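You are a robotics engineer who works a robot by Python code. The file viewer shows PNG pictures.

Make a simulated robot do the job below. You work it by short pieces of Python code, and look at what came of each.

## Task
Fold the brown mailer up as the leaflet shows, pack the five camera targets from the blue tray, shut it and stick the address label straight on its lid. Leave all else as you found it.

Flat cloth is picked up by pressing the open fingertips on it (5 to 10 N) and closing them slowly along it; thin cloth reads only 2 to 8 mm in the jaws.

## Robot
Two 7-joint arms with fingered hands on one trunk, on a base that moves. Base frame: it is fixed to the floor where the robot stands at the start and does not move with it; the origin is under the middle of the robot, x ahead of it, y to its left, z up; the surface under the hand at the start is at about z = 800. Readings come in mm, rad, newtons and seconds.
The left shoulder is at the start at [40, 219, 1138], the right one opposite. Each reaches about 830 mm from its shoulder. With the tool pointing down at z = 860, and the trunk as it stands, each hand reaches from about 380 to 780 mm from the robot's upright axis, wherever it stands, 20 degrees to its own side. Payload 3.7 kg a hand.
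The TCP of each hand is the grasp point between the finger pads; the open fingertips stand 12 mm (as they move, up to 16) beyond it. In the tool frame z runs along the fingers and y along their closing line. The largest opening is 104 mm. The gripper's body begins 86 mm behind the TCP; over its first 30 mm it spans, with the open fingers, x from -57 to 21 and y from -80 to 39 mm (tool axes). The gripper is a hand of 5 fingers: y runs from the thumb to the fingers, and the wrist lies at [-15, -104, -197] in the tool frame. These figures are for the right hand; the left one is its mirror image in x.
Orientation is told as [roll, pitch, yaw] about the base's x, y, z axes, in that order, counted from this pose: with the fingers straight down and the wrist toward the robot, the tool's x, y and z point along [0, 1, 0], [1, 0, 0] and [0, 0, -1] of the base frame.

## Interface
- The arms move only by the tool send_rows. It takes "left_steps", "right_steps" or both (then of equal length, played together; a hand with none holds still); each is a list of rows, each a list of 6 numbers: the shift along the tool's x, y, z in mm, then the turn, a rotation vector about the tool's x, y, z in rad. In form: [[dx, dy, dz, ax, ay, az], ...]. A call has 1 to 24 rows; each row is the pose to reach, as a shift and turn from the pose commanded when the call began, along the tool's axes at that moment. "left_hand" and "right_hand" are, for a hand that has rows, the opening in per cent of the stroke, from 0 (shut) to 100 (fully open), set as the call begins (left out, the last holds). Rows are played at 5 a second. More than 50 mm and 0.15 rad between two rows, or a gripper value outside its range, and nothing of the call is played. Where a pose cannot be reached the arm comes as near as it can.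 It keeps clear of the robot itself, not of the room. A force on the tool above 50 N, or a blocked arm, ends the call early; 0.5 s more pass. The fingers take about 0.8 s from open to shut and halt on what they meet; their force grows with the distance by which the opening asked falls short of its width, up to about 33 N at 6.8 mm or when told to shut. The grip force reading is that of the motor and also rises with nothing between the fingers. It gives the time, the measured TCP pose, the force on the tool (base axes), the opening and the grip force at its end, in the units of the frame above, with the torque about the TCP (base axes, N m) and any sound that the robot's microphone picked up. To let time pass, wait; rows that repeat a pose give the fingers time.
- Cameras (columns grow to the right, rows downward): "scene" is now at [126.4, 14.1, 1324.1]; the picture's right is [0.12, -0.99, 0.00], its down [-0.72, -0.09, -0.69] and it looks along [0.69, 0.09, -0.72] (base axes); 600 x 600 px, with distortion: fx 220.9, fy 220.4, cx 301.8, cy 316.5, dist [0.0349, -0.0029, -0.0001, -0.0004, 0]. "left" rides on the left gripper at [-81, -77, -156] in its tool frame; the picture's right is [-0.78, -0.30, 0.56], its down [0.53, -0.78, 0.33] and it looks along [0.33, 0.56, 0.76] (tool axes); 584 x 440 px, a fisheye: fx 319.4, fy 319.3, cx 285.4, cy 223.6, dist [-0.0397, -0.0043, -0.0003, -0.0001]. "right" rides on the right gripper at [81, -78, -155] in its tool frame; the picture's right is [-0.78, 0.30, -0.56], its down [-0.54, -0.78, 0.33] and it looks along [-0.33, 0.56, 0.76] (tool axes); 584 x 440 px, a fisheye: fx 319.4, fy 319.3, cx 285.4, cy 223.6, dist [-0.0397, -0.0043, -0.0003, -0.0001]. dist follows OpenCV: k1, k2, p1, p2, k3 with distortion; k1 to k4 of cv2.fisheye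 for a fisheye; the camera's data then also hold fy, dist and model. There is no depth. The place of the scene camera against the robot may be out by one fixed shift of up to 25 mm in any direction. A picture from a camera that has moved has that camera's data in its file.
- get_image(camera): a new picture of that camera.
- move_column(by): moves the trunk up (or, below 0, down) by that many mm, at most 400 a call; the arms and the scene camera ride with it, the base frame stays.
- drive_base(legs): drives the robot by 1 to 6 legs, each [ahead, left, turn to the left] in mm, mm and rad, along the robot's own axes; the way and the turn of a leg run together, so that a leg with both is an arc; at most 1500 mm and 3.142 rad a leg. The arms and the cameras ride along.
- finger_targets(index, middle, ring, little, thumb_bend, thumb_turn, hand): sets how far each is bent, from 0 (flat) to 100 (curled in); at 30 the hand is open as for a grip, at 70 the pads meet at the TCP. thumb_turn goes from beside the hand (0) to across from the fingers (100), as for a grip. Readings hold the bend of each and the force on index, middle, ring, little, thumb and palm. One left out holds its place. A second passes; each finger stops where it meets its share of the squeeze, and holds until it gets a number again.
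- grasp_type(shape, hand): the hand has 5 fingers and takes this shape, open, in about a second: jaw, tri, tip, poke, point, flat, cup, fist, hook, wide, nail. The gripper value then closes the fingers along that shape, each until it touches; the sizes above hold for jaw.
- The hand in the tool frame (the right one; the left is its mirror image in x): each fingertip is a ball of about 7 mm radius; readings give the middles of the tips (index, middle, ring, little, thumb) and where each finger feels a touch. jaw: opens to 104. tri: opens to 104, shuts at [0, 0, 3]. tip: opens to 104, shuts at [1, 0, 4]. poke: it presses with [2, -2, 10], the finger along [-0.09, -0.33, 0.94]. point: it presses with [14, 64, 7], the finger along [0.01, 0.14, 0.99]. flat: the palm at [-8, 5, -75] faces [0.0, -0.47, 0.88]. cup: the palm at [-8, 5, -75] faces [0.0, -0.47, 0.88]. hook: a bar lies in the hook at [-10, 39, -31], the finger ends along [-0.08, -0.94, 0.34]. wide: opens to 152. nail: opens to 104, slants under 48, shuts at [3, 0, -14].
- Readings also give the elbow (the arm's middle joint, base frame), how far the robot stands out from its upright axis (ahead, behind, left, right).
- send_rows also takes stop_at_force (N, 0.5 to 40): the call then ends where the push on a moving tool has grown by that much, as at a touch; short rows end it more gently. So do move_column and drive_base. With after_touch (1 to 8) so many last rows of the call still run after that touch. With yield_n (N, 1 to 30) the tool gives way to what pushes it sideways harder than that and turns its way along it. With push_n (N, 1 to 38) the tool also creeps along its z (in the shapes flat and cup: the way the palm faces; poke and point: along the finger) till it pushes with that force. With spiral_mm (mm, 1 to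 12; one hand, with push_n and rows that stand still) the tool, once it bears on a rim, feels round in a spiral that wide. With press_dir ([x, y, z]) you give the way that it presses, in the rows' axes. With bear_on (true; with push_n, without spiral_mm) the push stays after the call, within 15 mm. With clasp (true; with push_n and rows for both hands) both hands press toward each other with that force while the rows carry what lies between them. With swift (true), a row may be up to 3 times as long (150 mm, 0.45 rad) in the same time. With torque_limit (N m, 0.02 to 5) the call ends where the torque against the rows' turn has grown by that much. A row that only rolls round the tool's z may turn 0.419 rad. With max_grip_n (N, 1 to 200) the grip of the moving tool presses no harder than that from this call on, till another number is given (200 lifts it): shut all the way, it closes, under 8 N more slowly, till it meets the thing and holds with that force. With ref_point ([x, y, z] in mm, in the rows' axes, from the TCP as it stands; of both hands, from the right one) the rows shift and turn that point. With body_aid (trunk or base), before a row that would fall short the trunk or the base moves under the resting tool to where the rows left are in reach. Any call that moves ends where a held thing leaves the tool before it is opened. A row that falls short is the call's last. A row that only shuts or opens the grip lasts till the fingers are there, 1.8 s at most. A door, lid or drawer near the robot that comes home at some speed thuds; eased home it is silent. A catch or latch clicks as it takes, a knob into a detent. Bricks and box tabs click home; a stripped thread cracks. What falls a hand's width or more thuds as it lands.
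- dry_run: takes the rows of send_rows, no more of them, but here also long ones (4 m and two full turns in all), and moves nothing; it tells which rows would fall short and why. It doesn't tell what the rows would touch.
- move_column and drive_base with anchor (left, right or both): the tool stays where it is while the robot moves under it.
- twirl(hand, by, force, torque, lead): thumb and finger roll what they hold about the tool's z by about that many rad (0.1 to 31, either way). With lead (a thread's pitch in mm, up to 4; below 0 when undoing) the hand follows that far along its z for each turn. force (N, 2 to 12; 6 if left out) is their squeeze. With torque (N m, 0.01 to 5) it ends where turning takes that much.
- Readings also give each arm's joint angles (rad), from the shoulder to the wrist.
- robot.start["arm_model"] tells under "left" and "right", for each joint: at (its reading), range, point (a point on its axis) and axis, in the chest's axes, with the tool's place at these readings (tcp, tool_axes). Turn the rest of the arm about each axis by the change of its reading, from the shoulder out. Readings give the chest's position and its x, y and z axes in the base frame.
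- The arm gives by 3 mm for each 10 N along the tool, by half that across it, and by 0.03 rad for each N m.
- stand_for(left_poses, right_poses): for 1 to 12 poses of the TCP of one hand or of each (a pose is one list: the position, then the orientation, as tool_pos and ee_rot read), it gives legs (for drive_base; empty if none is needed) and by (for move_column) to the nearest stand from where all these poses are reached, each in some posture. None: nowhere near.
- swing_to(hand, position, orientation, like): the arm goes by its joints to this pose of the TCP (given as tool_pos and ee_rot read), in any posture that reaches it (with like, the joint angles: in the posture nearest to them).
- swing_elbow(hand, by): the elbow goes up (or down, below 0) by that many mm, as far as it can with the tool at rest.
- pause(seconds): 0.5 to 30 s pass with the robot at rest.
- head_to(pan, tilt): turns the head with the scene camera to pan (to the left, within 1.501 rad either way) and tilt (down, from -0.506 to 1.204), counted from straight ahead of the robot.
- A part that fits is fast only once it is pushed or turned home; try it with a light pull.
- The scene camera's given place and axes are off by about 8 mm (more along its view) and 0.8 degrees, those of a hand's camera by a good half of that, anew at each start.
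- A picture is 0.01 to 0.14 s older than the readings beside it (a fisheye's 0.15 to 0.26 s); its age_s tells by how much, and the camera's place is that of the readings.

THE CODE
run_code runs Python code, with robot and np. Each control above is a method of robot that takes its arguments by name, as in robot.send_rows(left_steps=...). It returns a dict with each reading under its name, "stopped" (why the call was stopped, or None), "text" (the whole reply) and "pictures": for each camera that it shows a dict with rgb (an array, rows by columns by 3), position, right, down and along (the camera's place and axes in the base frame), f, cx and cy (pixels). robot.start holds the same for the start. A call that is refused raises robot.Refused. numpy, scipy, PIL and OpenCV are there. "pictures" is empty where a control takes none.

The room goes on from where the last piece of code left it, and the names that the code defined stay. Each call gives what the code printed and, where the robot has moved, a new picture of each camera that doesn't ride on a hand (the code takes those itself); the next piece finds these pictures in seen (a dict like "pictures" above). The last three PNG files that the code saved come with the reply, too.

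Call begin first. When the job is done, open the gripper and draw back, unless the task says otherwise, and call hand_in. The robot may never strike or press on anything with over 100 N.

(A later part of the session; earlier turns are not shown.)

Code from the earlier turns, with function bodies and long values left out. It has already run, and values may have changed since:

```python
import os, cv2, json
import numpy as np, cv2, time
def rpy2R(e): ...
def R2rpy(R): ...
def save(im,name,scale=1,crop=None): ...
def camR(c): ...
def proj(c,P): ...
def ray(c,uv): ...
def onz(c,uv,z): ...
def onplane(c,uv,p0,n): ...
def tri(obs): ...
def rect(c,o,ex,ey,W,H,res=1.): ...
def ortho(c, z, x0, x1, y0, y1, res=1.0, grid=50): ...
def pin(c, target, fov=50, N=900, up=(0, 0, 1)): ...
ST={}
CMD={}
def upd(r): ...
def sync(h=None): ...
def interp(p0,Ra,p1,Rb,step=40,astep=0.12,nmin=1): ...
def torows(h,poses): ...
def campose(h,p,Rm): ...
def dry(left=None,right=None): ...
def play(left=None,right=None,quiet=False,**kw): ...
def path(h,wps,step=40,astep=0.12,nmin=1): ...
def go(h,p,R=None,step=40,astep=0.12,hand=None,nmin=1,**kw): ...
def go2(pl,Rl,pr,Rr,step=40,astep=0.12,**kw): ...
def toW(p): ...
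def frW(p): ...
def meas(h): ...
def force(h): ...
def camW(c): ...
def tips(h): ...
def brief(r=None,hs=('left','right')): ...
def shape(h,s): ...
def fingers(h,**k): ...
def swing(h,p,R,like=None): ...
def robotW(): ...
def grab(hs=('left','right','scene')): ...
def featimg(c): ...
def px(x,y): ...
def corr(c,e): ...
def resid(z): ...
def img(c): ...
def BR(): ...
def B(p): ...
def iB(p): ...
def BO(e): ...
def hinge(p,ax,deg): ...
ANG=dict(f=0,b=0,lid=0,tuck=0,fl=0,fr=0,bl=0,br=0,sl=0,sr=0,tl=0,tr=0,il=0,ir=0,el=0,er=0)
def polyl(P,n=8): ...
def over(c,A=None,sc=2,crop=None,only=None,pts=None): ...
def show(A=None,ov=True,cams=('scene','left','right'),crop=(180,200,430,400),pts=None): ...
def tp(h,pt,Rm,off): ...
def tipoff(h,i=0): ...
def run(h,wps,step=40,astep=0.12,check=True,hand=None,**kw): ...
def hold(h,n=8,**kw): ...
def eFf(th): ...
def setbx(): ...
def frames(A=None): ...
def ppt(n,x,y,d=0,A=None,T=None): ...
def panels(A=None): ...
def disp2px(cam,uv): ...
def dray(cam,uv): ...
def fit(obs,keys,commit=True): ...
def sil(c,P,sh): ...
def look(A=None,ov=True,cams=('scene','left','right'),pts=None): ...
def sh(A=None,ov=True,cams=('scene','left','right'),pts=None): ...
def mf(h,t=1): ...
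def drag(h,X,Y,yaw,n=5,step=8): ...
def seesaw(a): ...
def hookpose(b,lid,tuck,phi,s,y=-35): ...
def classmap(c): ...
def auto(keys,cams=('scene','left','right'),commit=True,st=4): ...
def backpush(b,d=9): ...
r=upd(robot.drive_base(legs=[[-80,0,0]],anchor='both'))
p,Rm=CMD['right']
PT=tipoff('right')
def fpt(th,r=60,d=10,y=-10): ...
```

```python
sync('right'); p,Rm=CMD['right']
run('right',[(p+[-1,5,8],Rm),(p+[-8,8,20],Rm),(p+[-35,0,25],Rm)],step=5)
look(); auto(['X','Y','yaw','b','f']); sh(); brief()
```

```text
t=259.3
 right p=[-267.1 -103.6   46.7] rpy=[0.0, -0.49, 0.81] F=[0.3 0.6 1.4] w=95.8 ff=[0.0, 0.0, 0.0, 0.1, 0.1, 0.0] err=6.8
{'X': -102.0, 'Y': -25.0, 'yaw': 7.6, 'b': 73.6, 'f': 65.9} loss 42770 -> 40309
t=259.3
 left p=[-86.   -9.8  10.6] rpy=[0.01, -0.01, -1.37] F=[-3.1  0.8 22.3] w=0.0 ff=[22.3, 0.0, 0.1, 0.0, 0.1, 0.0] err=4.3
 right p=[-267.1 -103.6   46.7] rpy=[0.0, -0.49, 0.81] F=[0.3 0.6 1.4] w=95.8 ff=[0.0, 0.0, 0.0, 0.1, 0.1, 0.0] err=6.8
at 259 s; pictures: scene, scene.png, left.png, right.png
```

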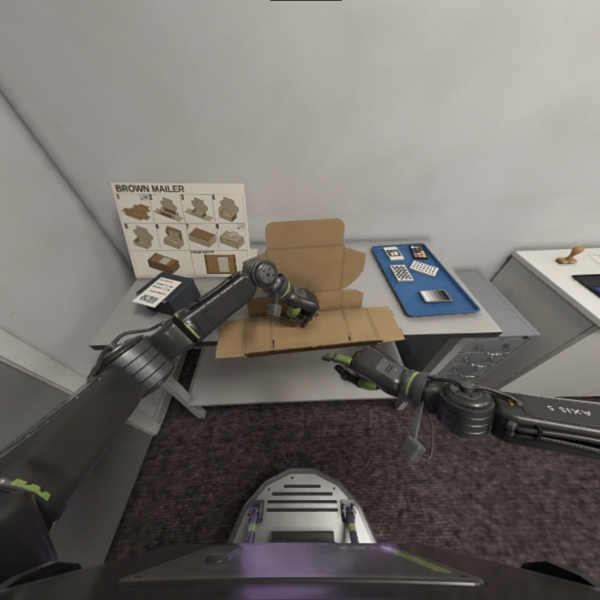

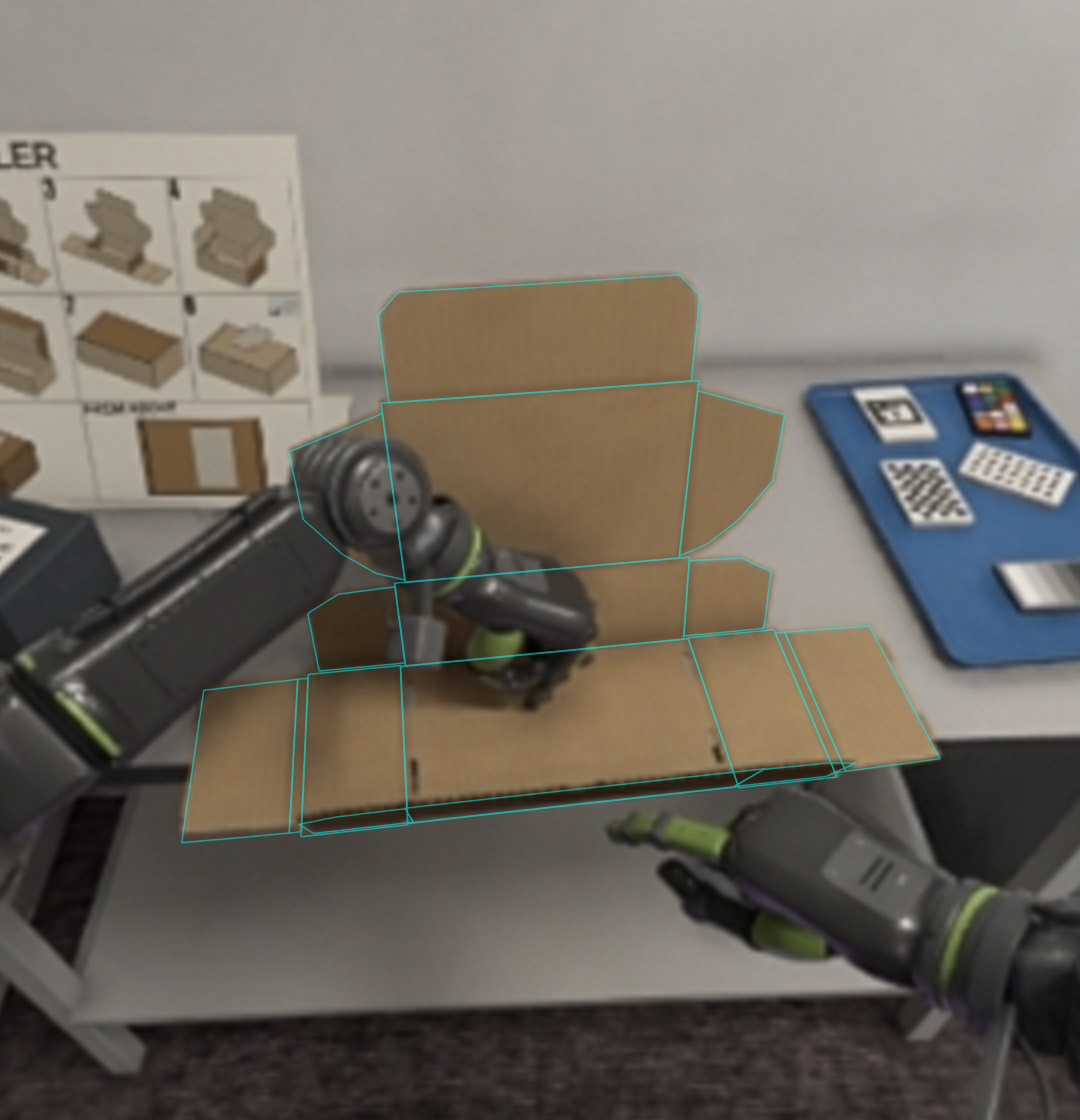

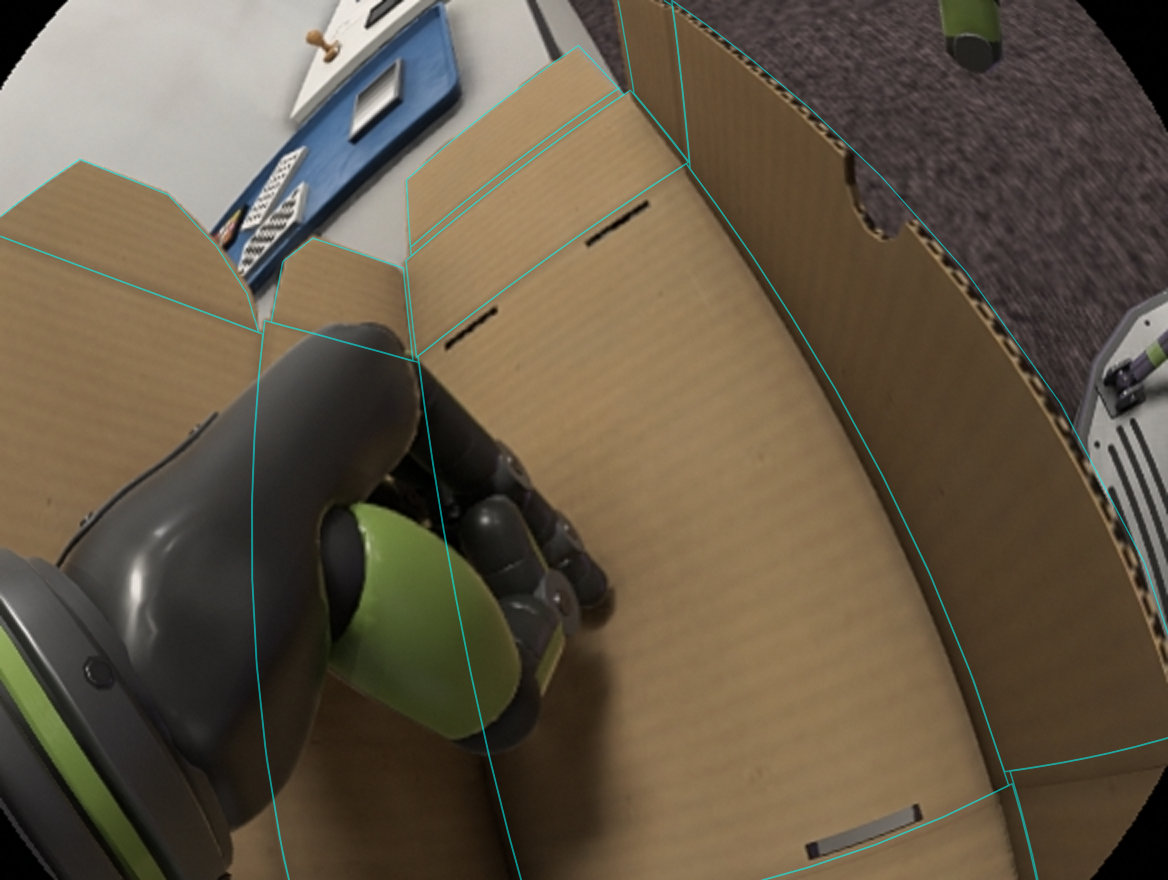

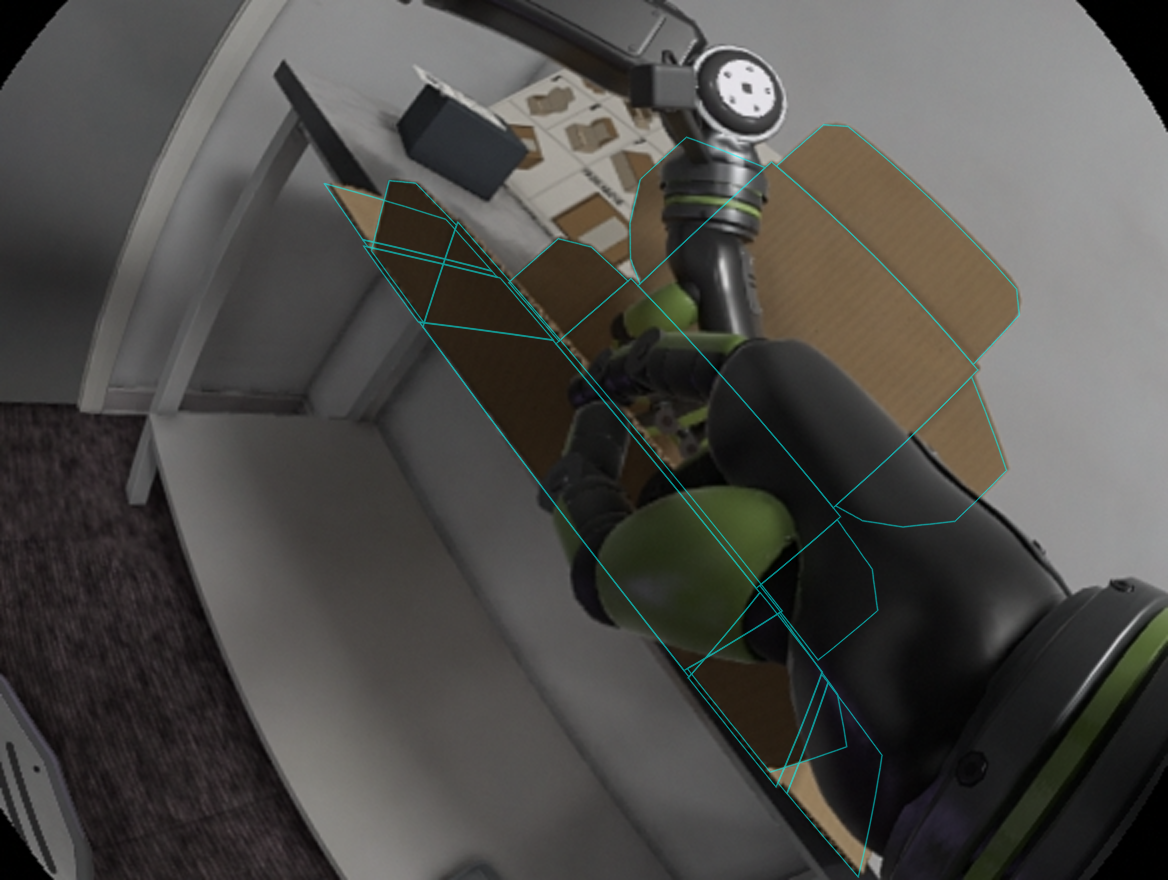

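```python
sync('right'); upd(robot.pause(seconds=0.5)); sync('right')
def fp(t,r=56,y=-35): return tp('right',fpt(t,r=r,y=y,d=10),BO([0,-0.45,0.65]),PT)
run('right',[fp(45,65),fp(55)],step=15,quiet=True); sync('right')
run('right',[fp(t) for t in (65,80,90,100,110,118,124)],step=10)
print(mf('right'),ST['right_finger forces'],iB(tips('right')[0]))
look(); ANG.update(f=120); auto(['X','Y','yaw','f']); sh(cams=('left',)); os.rename('left.png','left0.png')
run('right',[fp(t) for t in (115,100,88,75,62)],step=10)
ANG.update(f=85); look(cams=('scene','left','right')); auto(['X','Y','yaw','b','f']); sh(cams=('left','right')); os.utime('left0.png')
```

```text
t=264.2
 right p=[-176.9 -116.2   27.4] rpy=[0.01, -0.46, 0.78] F=[-4.2 -1.5  0.5] w=95.8 ff=[3.2, 0.0, 0.0, 0.0, 0.0, 0.1] err=1.3
[-3.4 -1.   0.4] [3.1, 0.0, 0.0, 0.1, 0.1, 0.0] [-47.1 -36.3  55.7]
{'X': -96.0, 'Y': -34.0, 'yaw': 7.6, 'f': 117.5} loss 56508 -> 50628
t=268.4
 right p=[-225.6 -136.2   19.5] rpy=[0.01, -0.45, 0.78] F=[ 0.3 -0.1 -0.1] w=0.2 ff=[0.0, 0.0, 0.0, 0.0, 0.0, 0.1] err=3.6
{'X': -98.5, 'Y': -34.0, 'yaw': 7.8, 'b': 73.2, 'f': 85.1} loss 48079 -> 45916
at 268 s; pictures: scene, left.png, left0.png, right.png
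```

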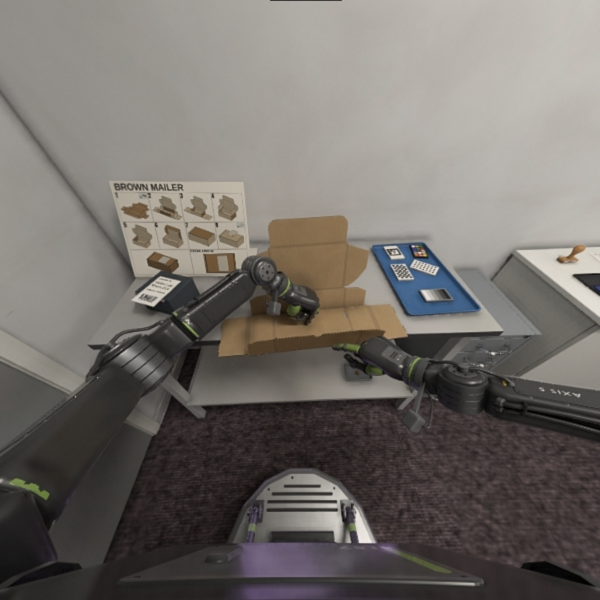

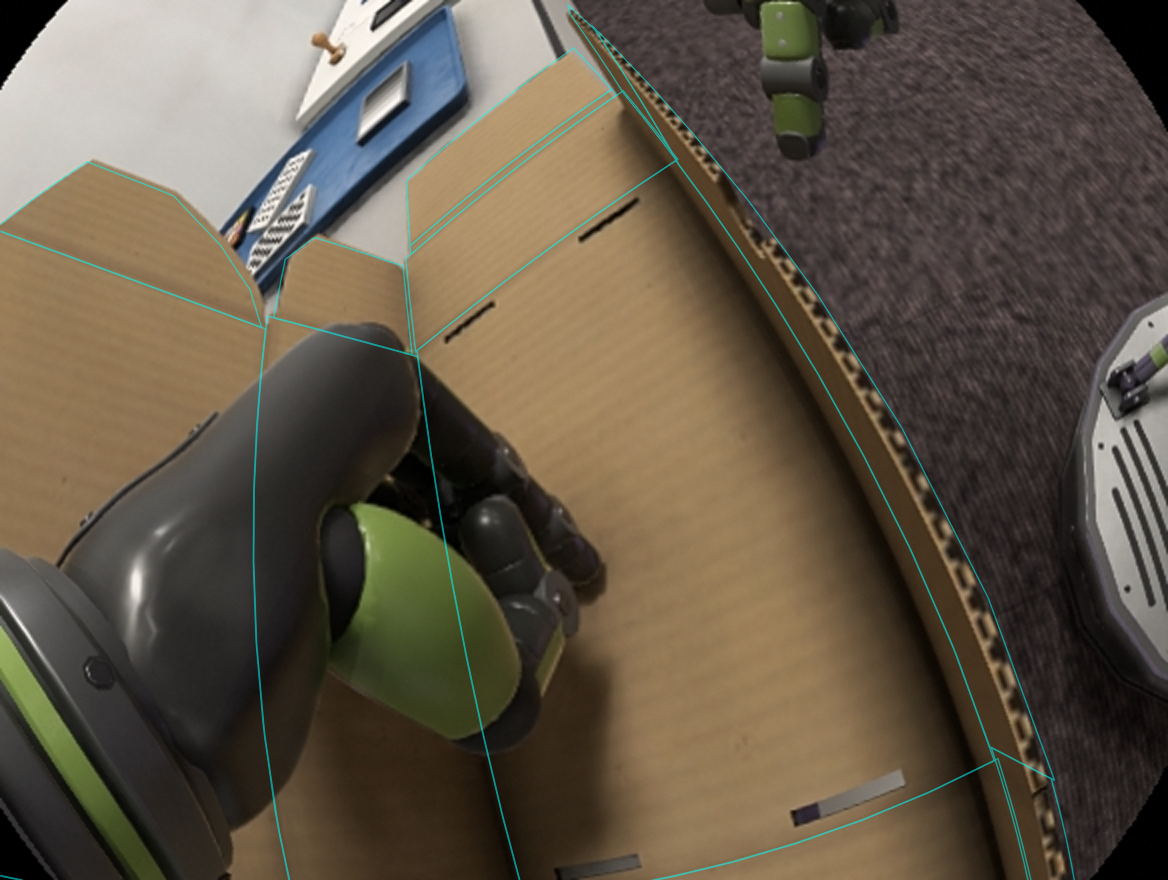

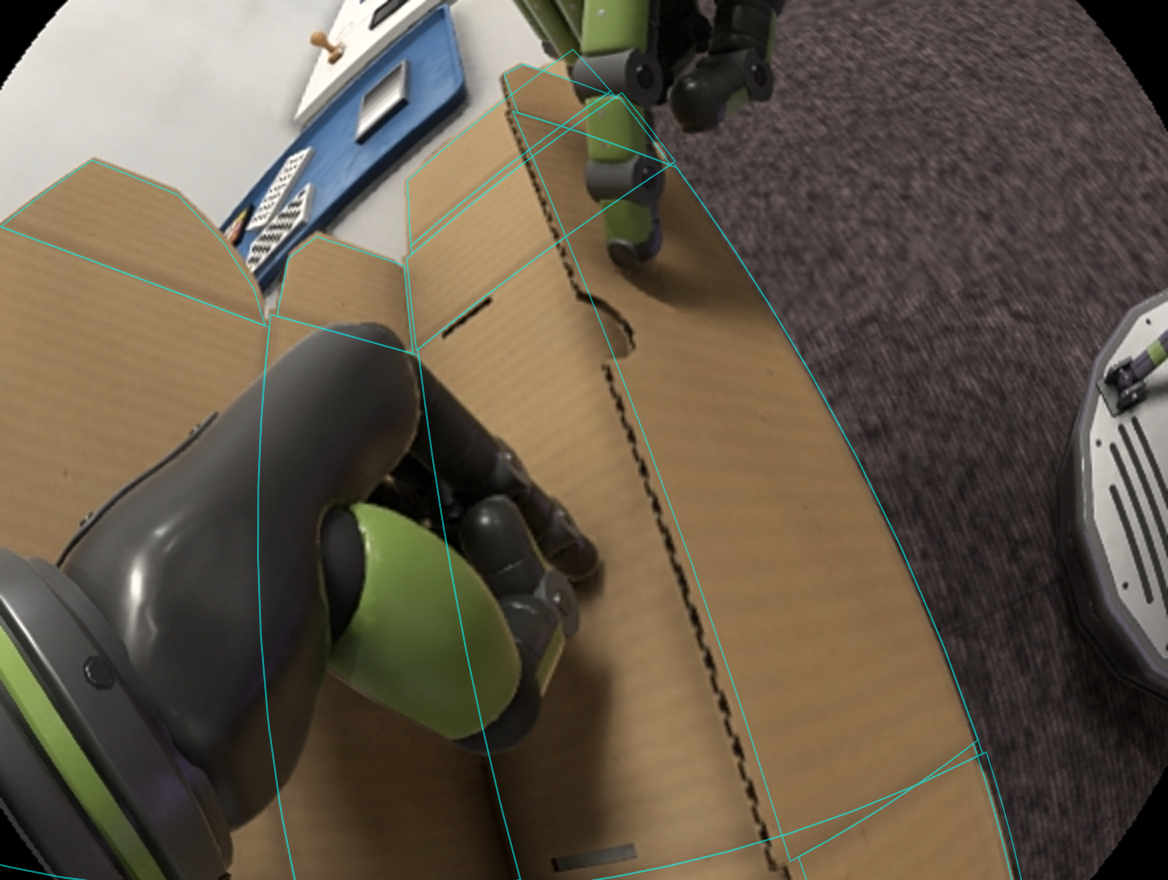

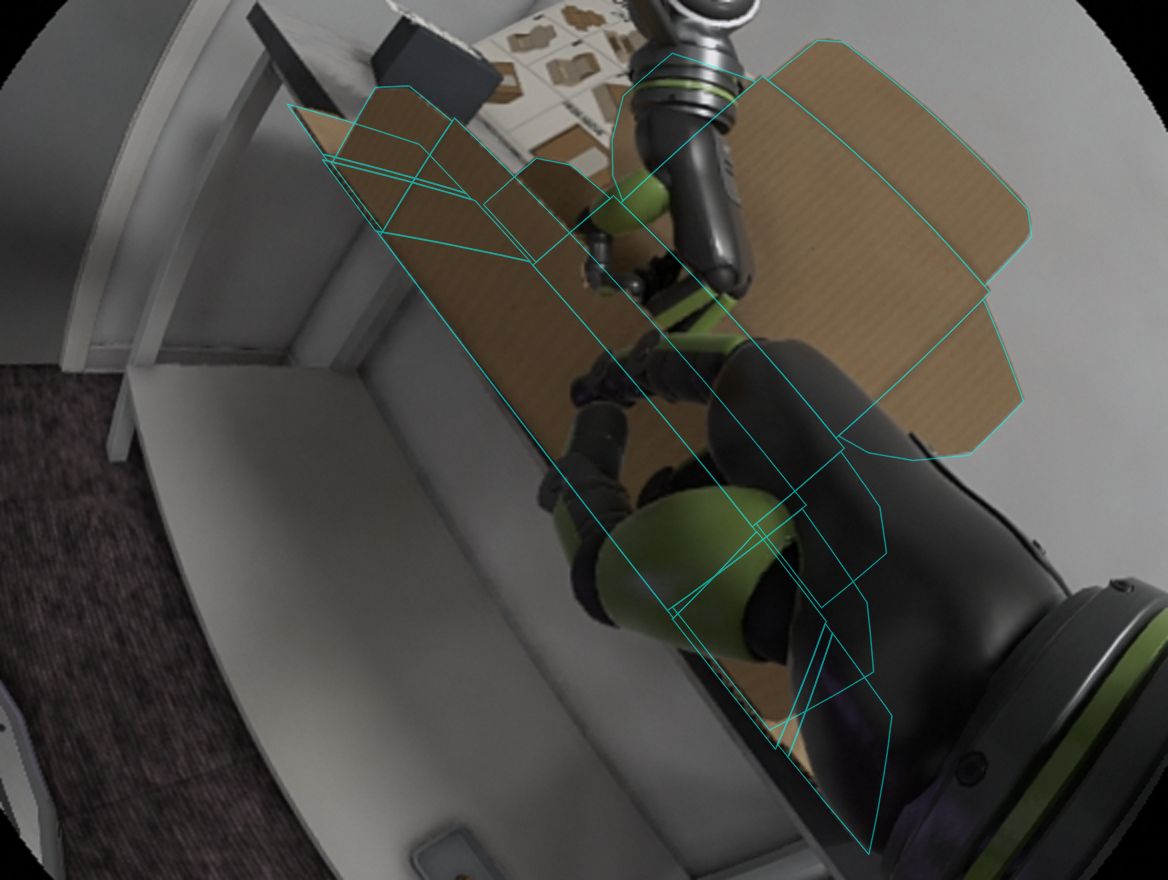

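```python
ANG['f']=86
def hold(h,n=8,**kw):
    p,Rm=CMD[h]
    r=play(**{h:[CMD[h]]*5},push_n=n,bear_on=True,press_dir=[float(x) for x in Rm.T@[0,0,-1]],**kw); return r
def touch_hold(h,pt,e,n,z0=35):
    go(h,B([pt[0],pt[1],z0]),BO(e),quiet=True); upd(robot.pause(seconds=0.5)); sync(h)
    go(h,B([pt[0],pt[1],7]),BO(e),step=5,stop_at_force=3,quiet=True); hold(h,n)
sync(); p,Rm=CMD['right']
run('right',[(p+[-15,-20,110],Rm),([-130,-150,260],[0,-0.2,0.5])],quiet=True)
shape('right','hook'); fingers('right',little=0,thumb_bend=15,thumb_turn=0)
p,Rm=CMD['left']
run('left',[(p+[0,0,100],Rm),(B([-5,240,110]),BO([0,0,-1.3])),(B([35,238,50]),BO([0,0,-1.3]))],quiet=True)
touch_hold('left',(38,238),[0,0,-1.3],18)
r=upd(robot.pause(seconds=0.5)); print(r['right_fingertips']); sync('right')
q=hookpose(66,7,0,14,25,-15)
print(dry(right=[(q[0]+[0,0,70],q[1]),q,hookpose(100,12,2,12,30,-15),hookpose(120,16,3,6,38,-15)]))
look(); auto(['X','Y','yaw','b','f']); sh()
```

```text
STOPPED: stopped in row 4 (left hand): the force on the tool changed by as much as was asked; the commanded pose now lies on the row's line, as far along as the tool got
t=280.9
 left p=[-91.7 204.6  11.6] rpy=[0.01, -0.01, -1.16] F=[ 1.  -2.5 15.6] w=0.0 ff=[16.5, 0.0, 0.0, 0.0, 0.0, 0.1] err=0.0
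[[8.8, 33.9, -15.8], [-9.8, 37.1, -10.2], [-28.2, 31.1, -16.5], [-54.7, 75.4, -35.4], [107.5, -40.0, -85.8]]
every row is in reach
right fingertips at the last pose, as now bent (base frame): [[427.0, -93.0, 991.0], [427.0, -111.0, 985.0], [417.0, -128.0, 990.0], [453.0, -163.0, 1015.0], [368.0, 21.0, 1052.0]]
{'X': -96.0, 'Y': -31.0, 'yaw': 7.1, 'b': 74.7, 'f': 83.9} loss 51049 -> 49414
at 281 s; pictures: scene, scene.png, left.png, right.png
```

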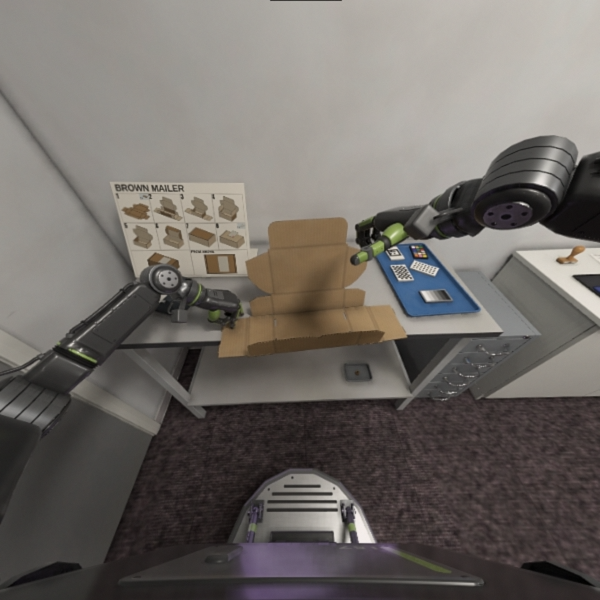

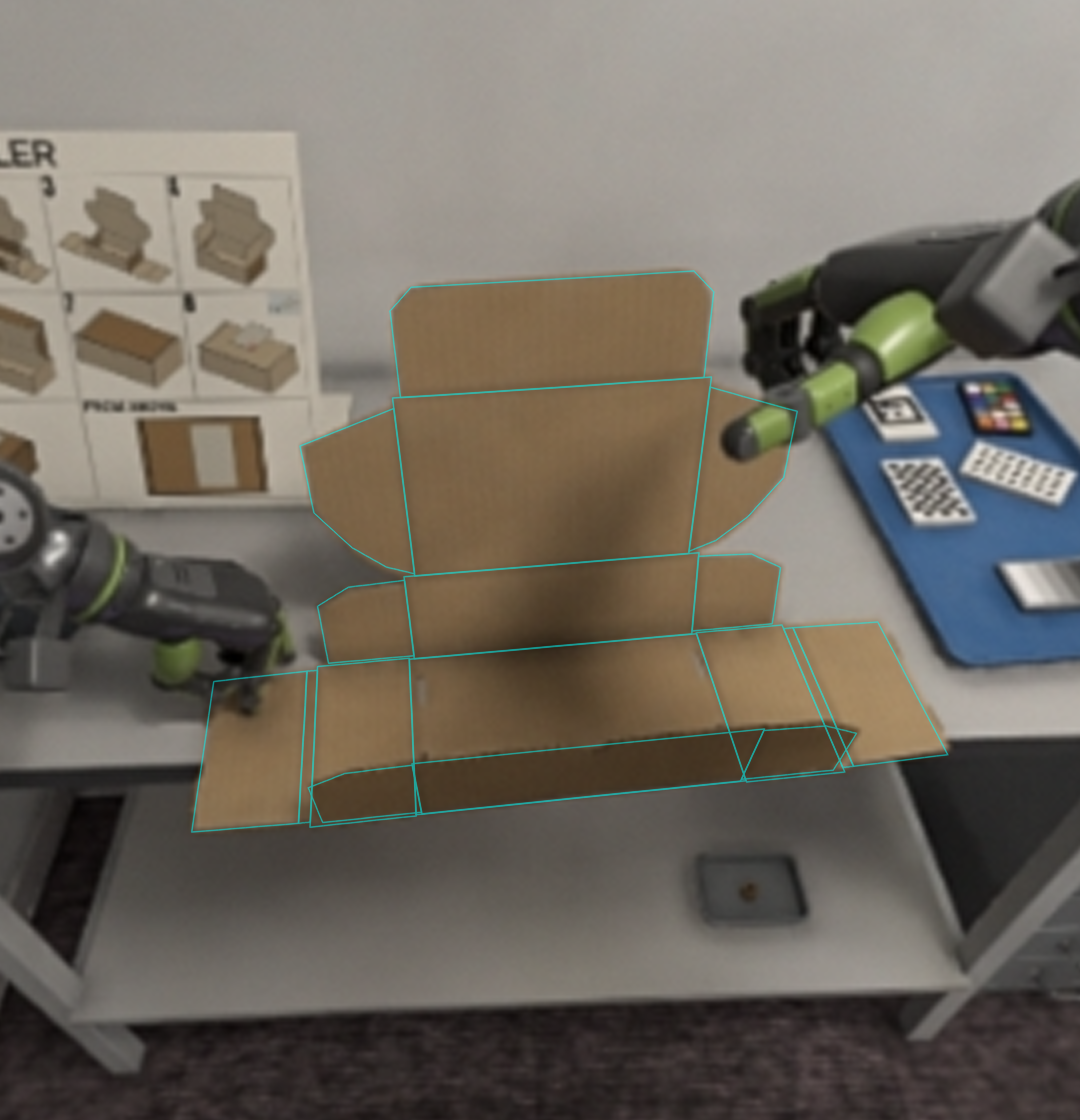

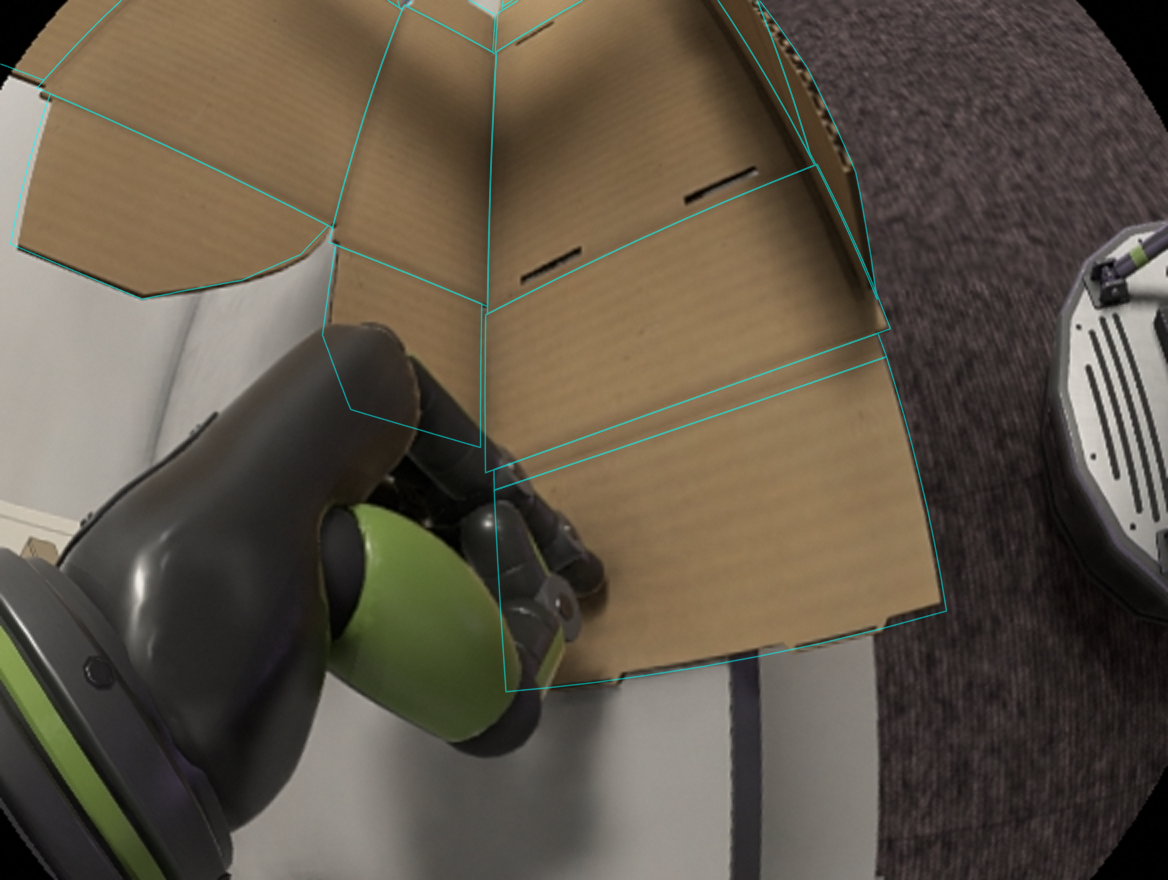

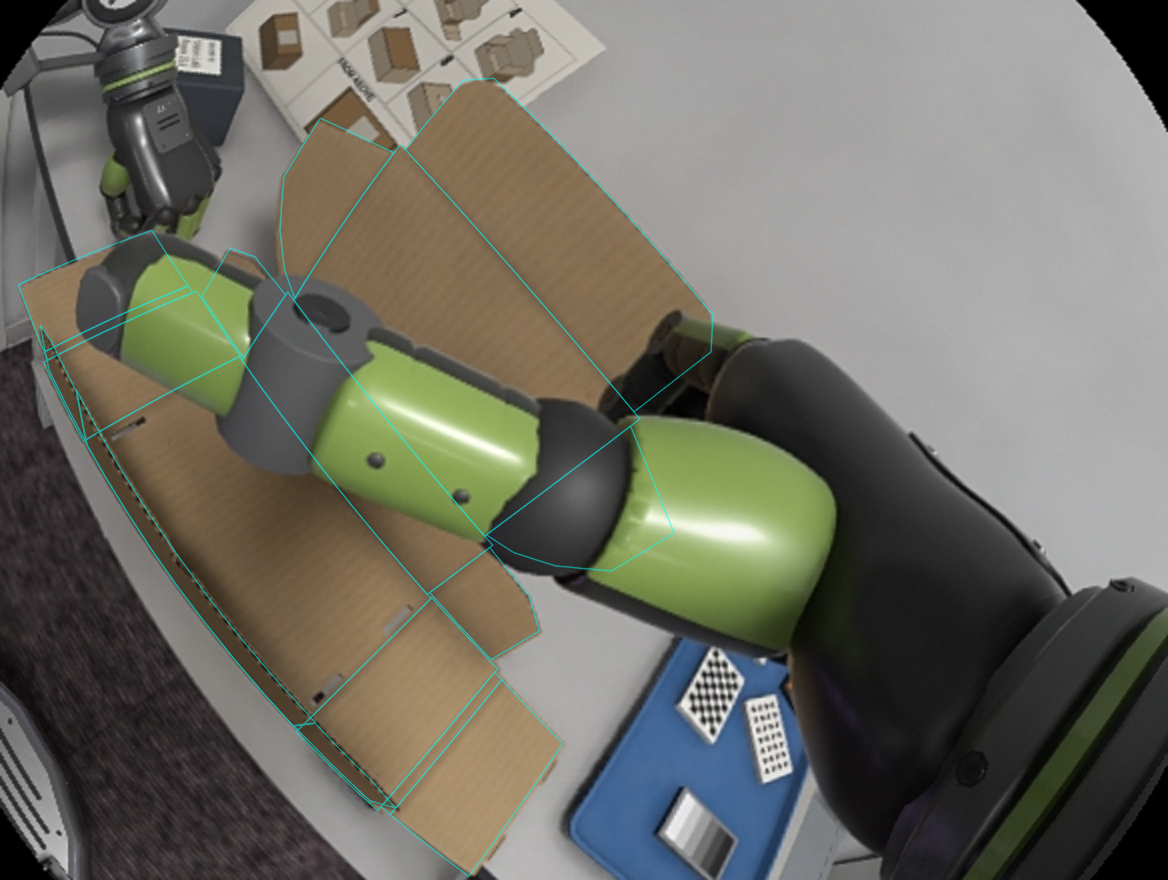

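```python
ANG['f']=86; sync('right'); p,Rm=CMD['right']
q=hookpose(69,7,0,14,25,-15)
run('right',[(np.r_[p[:2],q[0][2]+70],Rm),(q[0]+[0,0,70],q[1]),q],step=30,quiet=True); upd(robot.pause(seconds=0.5)); sync('right')
run('right',[hookpose(82,9,1,14,27,-15),hookpose(95,12,2,12,30,-15),hookpose(108,15,3,10,34,-15),hookpose(119,16,3,8,36,-15)],step=22)
print(mf('right'))
ANG.update(b=119,lid=16,tuck=3)
look(); auto(['X','Y','yaw','b','lid'],commit=False)
run('right',[hookpose(110,13,2,8,34,-15),hookpose(98,10,2,12,30,-15),hookpose(86,8,0,14,27,-15),hookpose(78,8,0,14,25,-15)],step=22)
ANG.update(b=85,lid=7,tuck=0)
look(); auto(['X','Y','yaw','b','lid','tuck']); sh()
```

```text
t=288.7
 right p=[-207.9  -49.6  175.3] rpy=[0.01, -0.14, 0.12] F=[ 0.6 -0.1  0.6] w=127.5 ff=[0.0, 0.0, 0.5, 0.1, 0.1, 0.1] err=1.9
[0.4 0.2 0.3]
{'X': -101.5, 'Y': -31.5, 'yaw': 5.9, 'b': 119.5, 'lid': 16.7} loss 43622 -> 42779
t=292.4
 right p=[-18.1 -26.6 234.5] rpy=[0.0, -0.24, 0.12] F=[ 0.6 -0.2  0.5] w=127.5 ff=[0.0, 0.0, 0.0, 0.0, 0.0, 0.0] err=2.0
{'X': -97.0, 'Y': -31.5, 'yaw': 7.3, 'b': 91.6, 'lid': 9.8, 'tuck': -0.5} loss 65596 -> 48385
at 292 s; pictures: scene, scene.png, left.png, right.png
```

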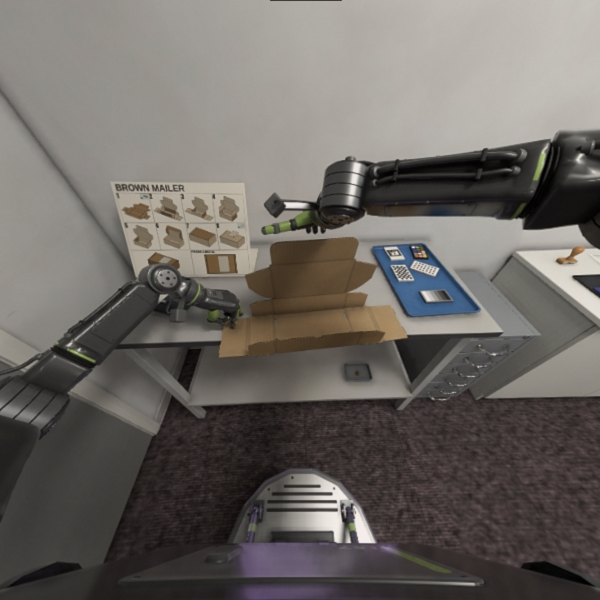

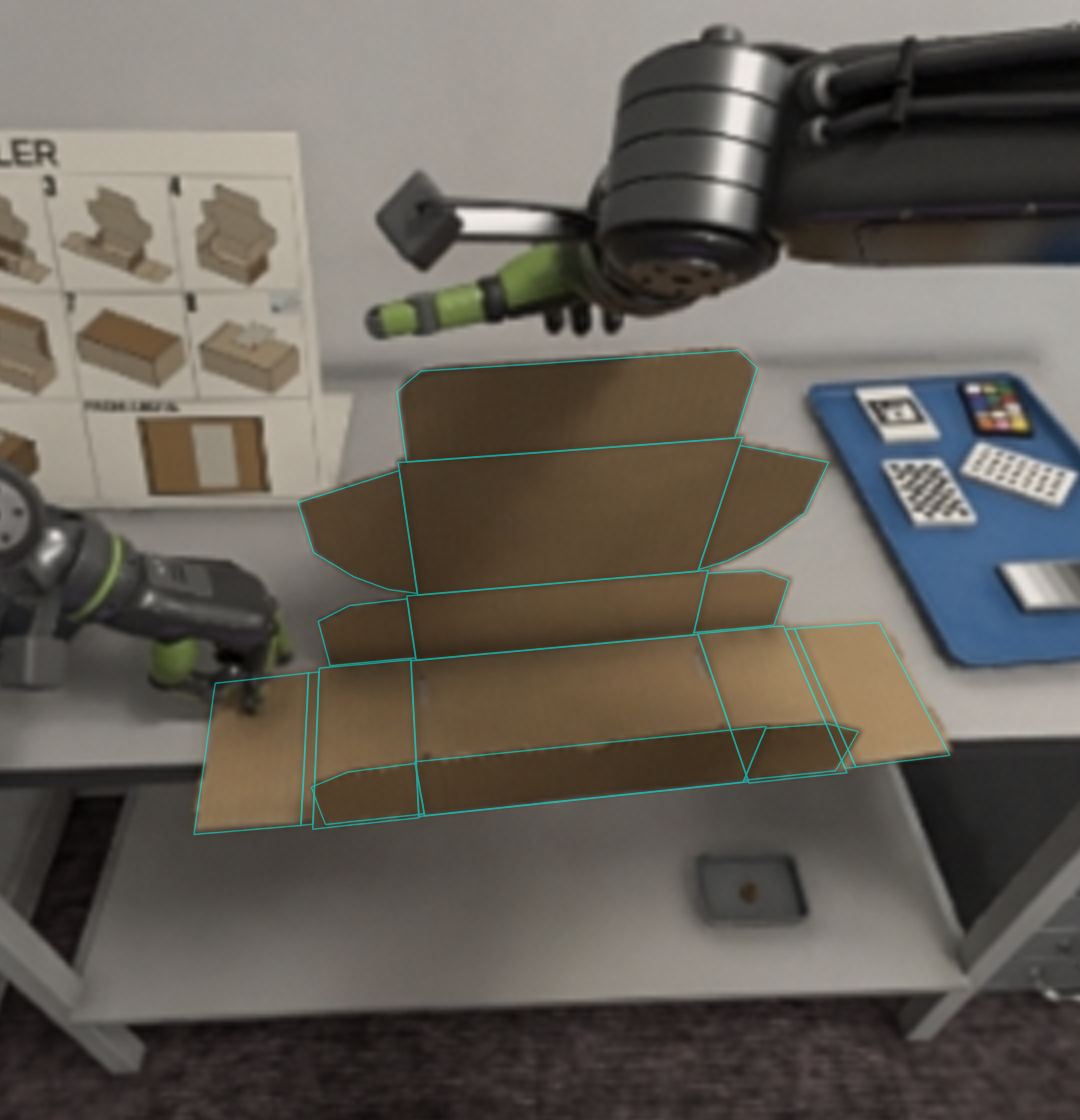

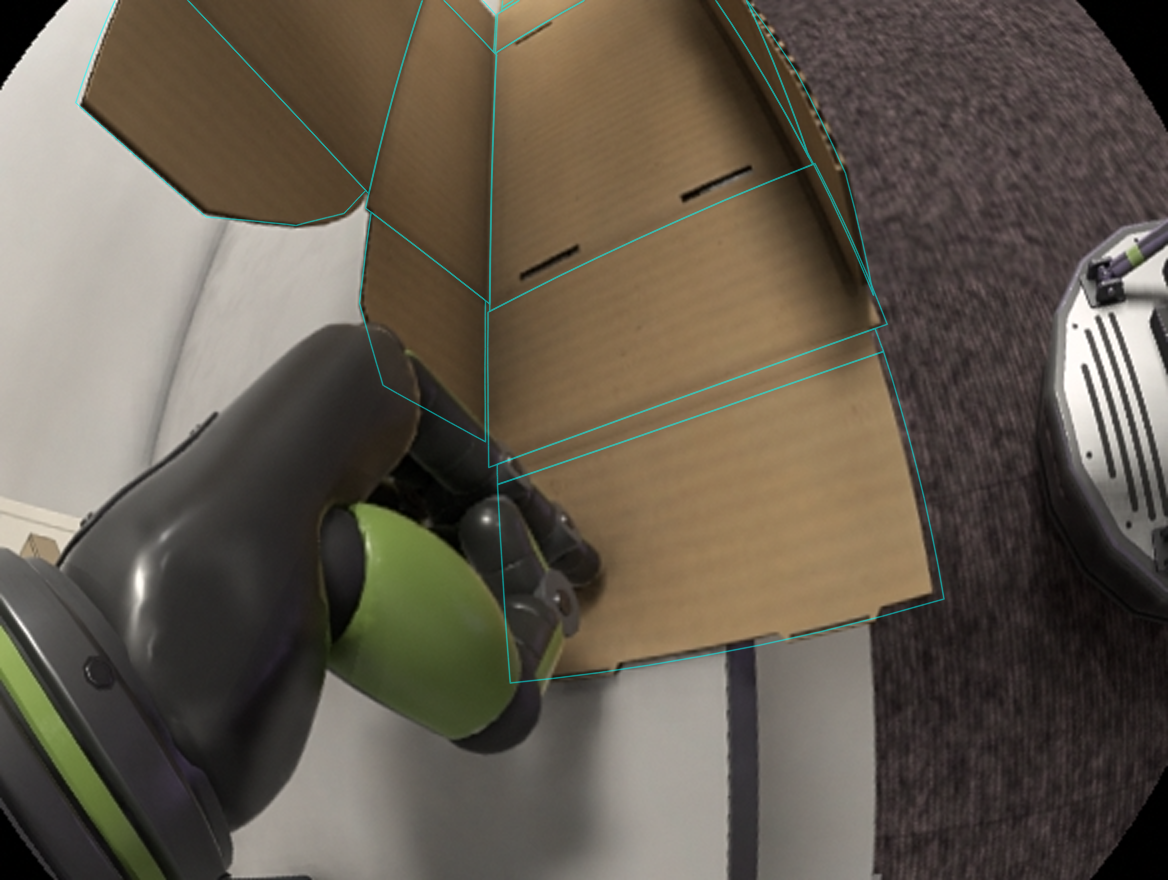

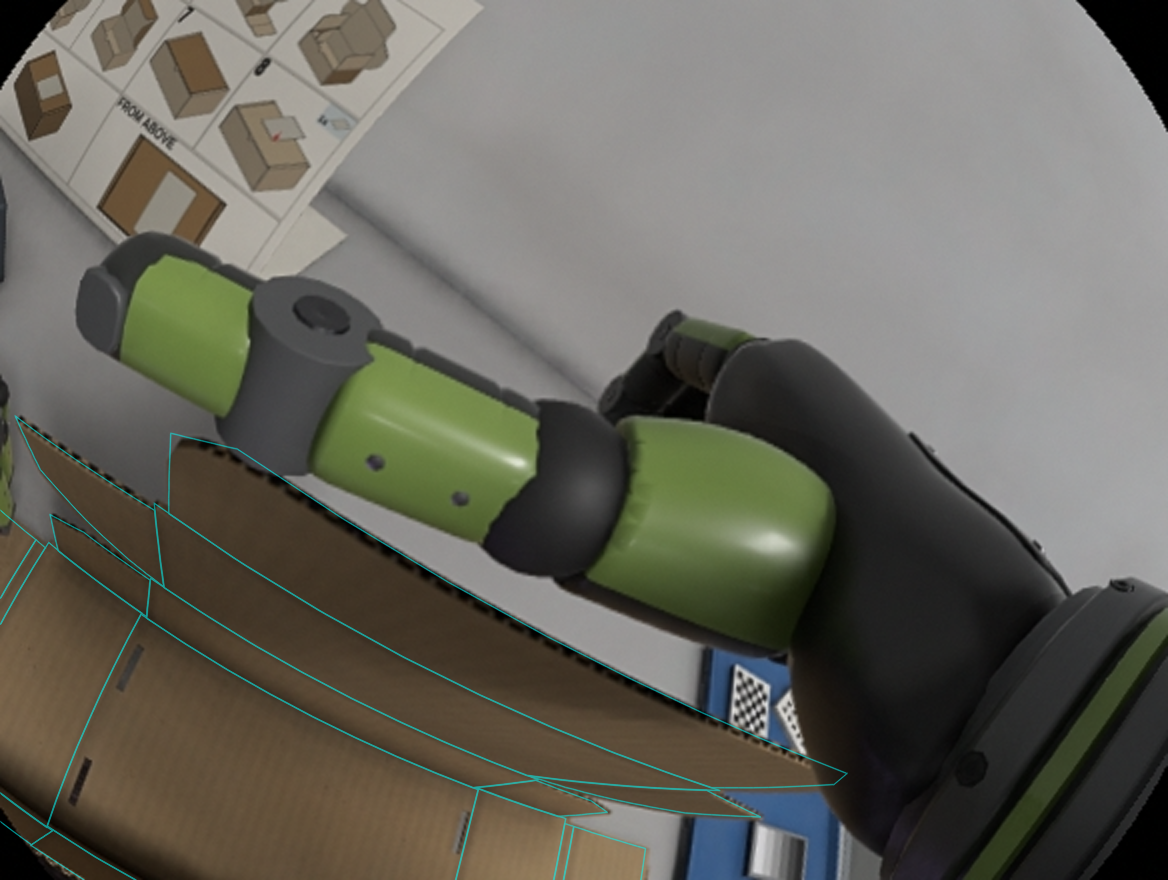

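```python
sync('right'); p,Rm=CMD['right']
q=backpush(102)
run('right',[(p+[0,0,75],Rm),(q[0]+[0,0,85],q[1]),q],step=30,quiet=True); upd(robot.pause(seconds=0.5)); sync('right')
run('right',[backpush(b) for b in (94,87)],step=10,quiet=True)
run('right',[backpush(b) for b in (95,102)],step=15,quiet=True)
run('right',[([-170,-200,170],[0,-0.1,0.7])],quiet=True)
shape('right','point')
sync('left'); p,Rm=CMD['left']
run('left',[(p+[0,0,100],Rm),(B([-25,230,115]),BO([0,0,-1.3])),(B([-25,30,115]),BO([0,0,-1.3])),(B([0,30,70]),BO([0,0,-1.3]))],quiet=True)
touch_hold('left',(5,30),[0,0,-1.3],16)
ANG.update(b=85,lid=8)
look(); auto(['X','Y','yaw','b','lid','f']); sh()
```

```text
STOPPED: stopped in row 4 (left hand): the force on the tool changed by as much as was asked; the commanded pose now lies on the row's line, as far along as the tool got
t=309.7
 left p=[-93.1  -2.9  12.7] rpy=[-0.0, -0.01, -1.18] F=[ 3.2 -1.2 15.7] w=0.0 ff=[15.1, 0.0, 0.0, 0.0, 0.1, 0.1] err=0.0
{'X': -97.0, 'Y': -34.0, 'yaw': 7.7, 'b': 84.5, 'lid': 4.4, 'f': 85.5} loss 54911 -> 52098
at 310 s; pictures: scene, scene.png, left.png, right.png
```

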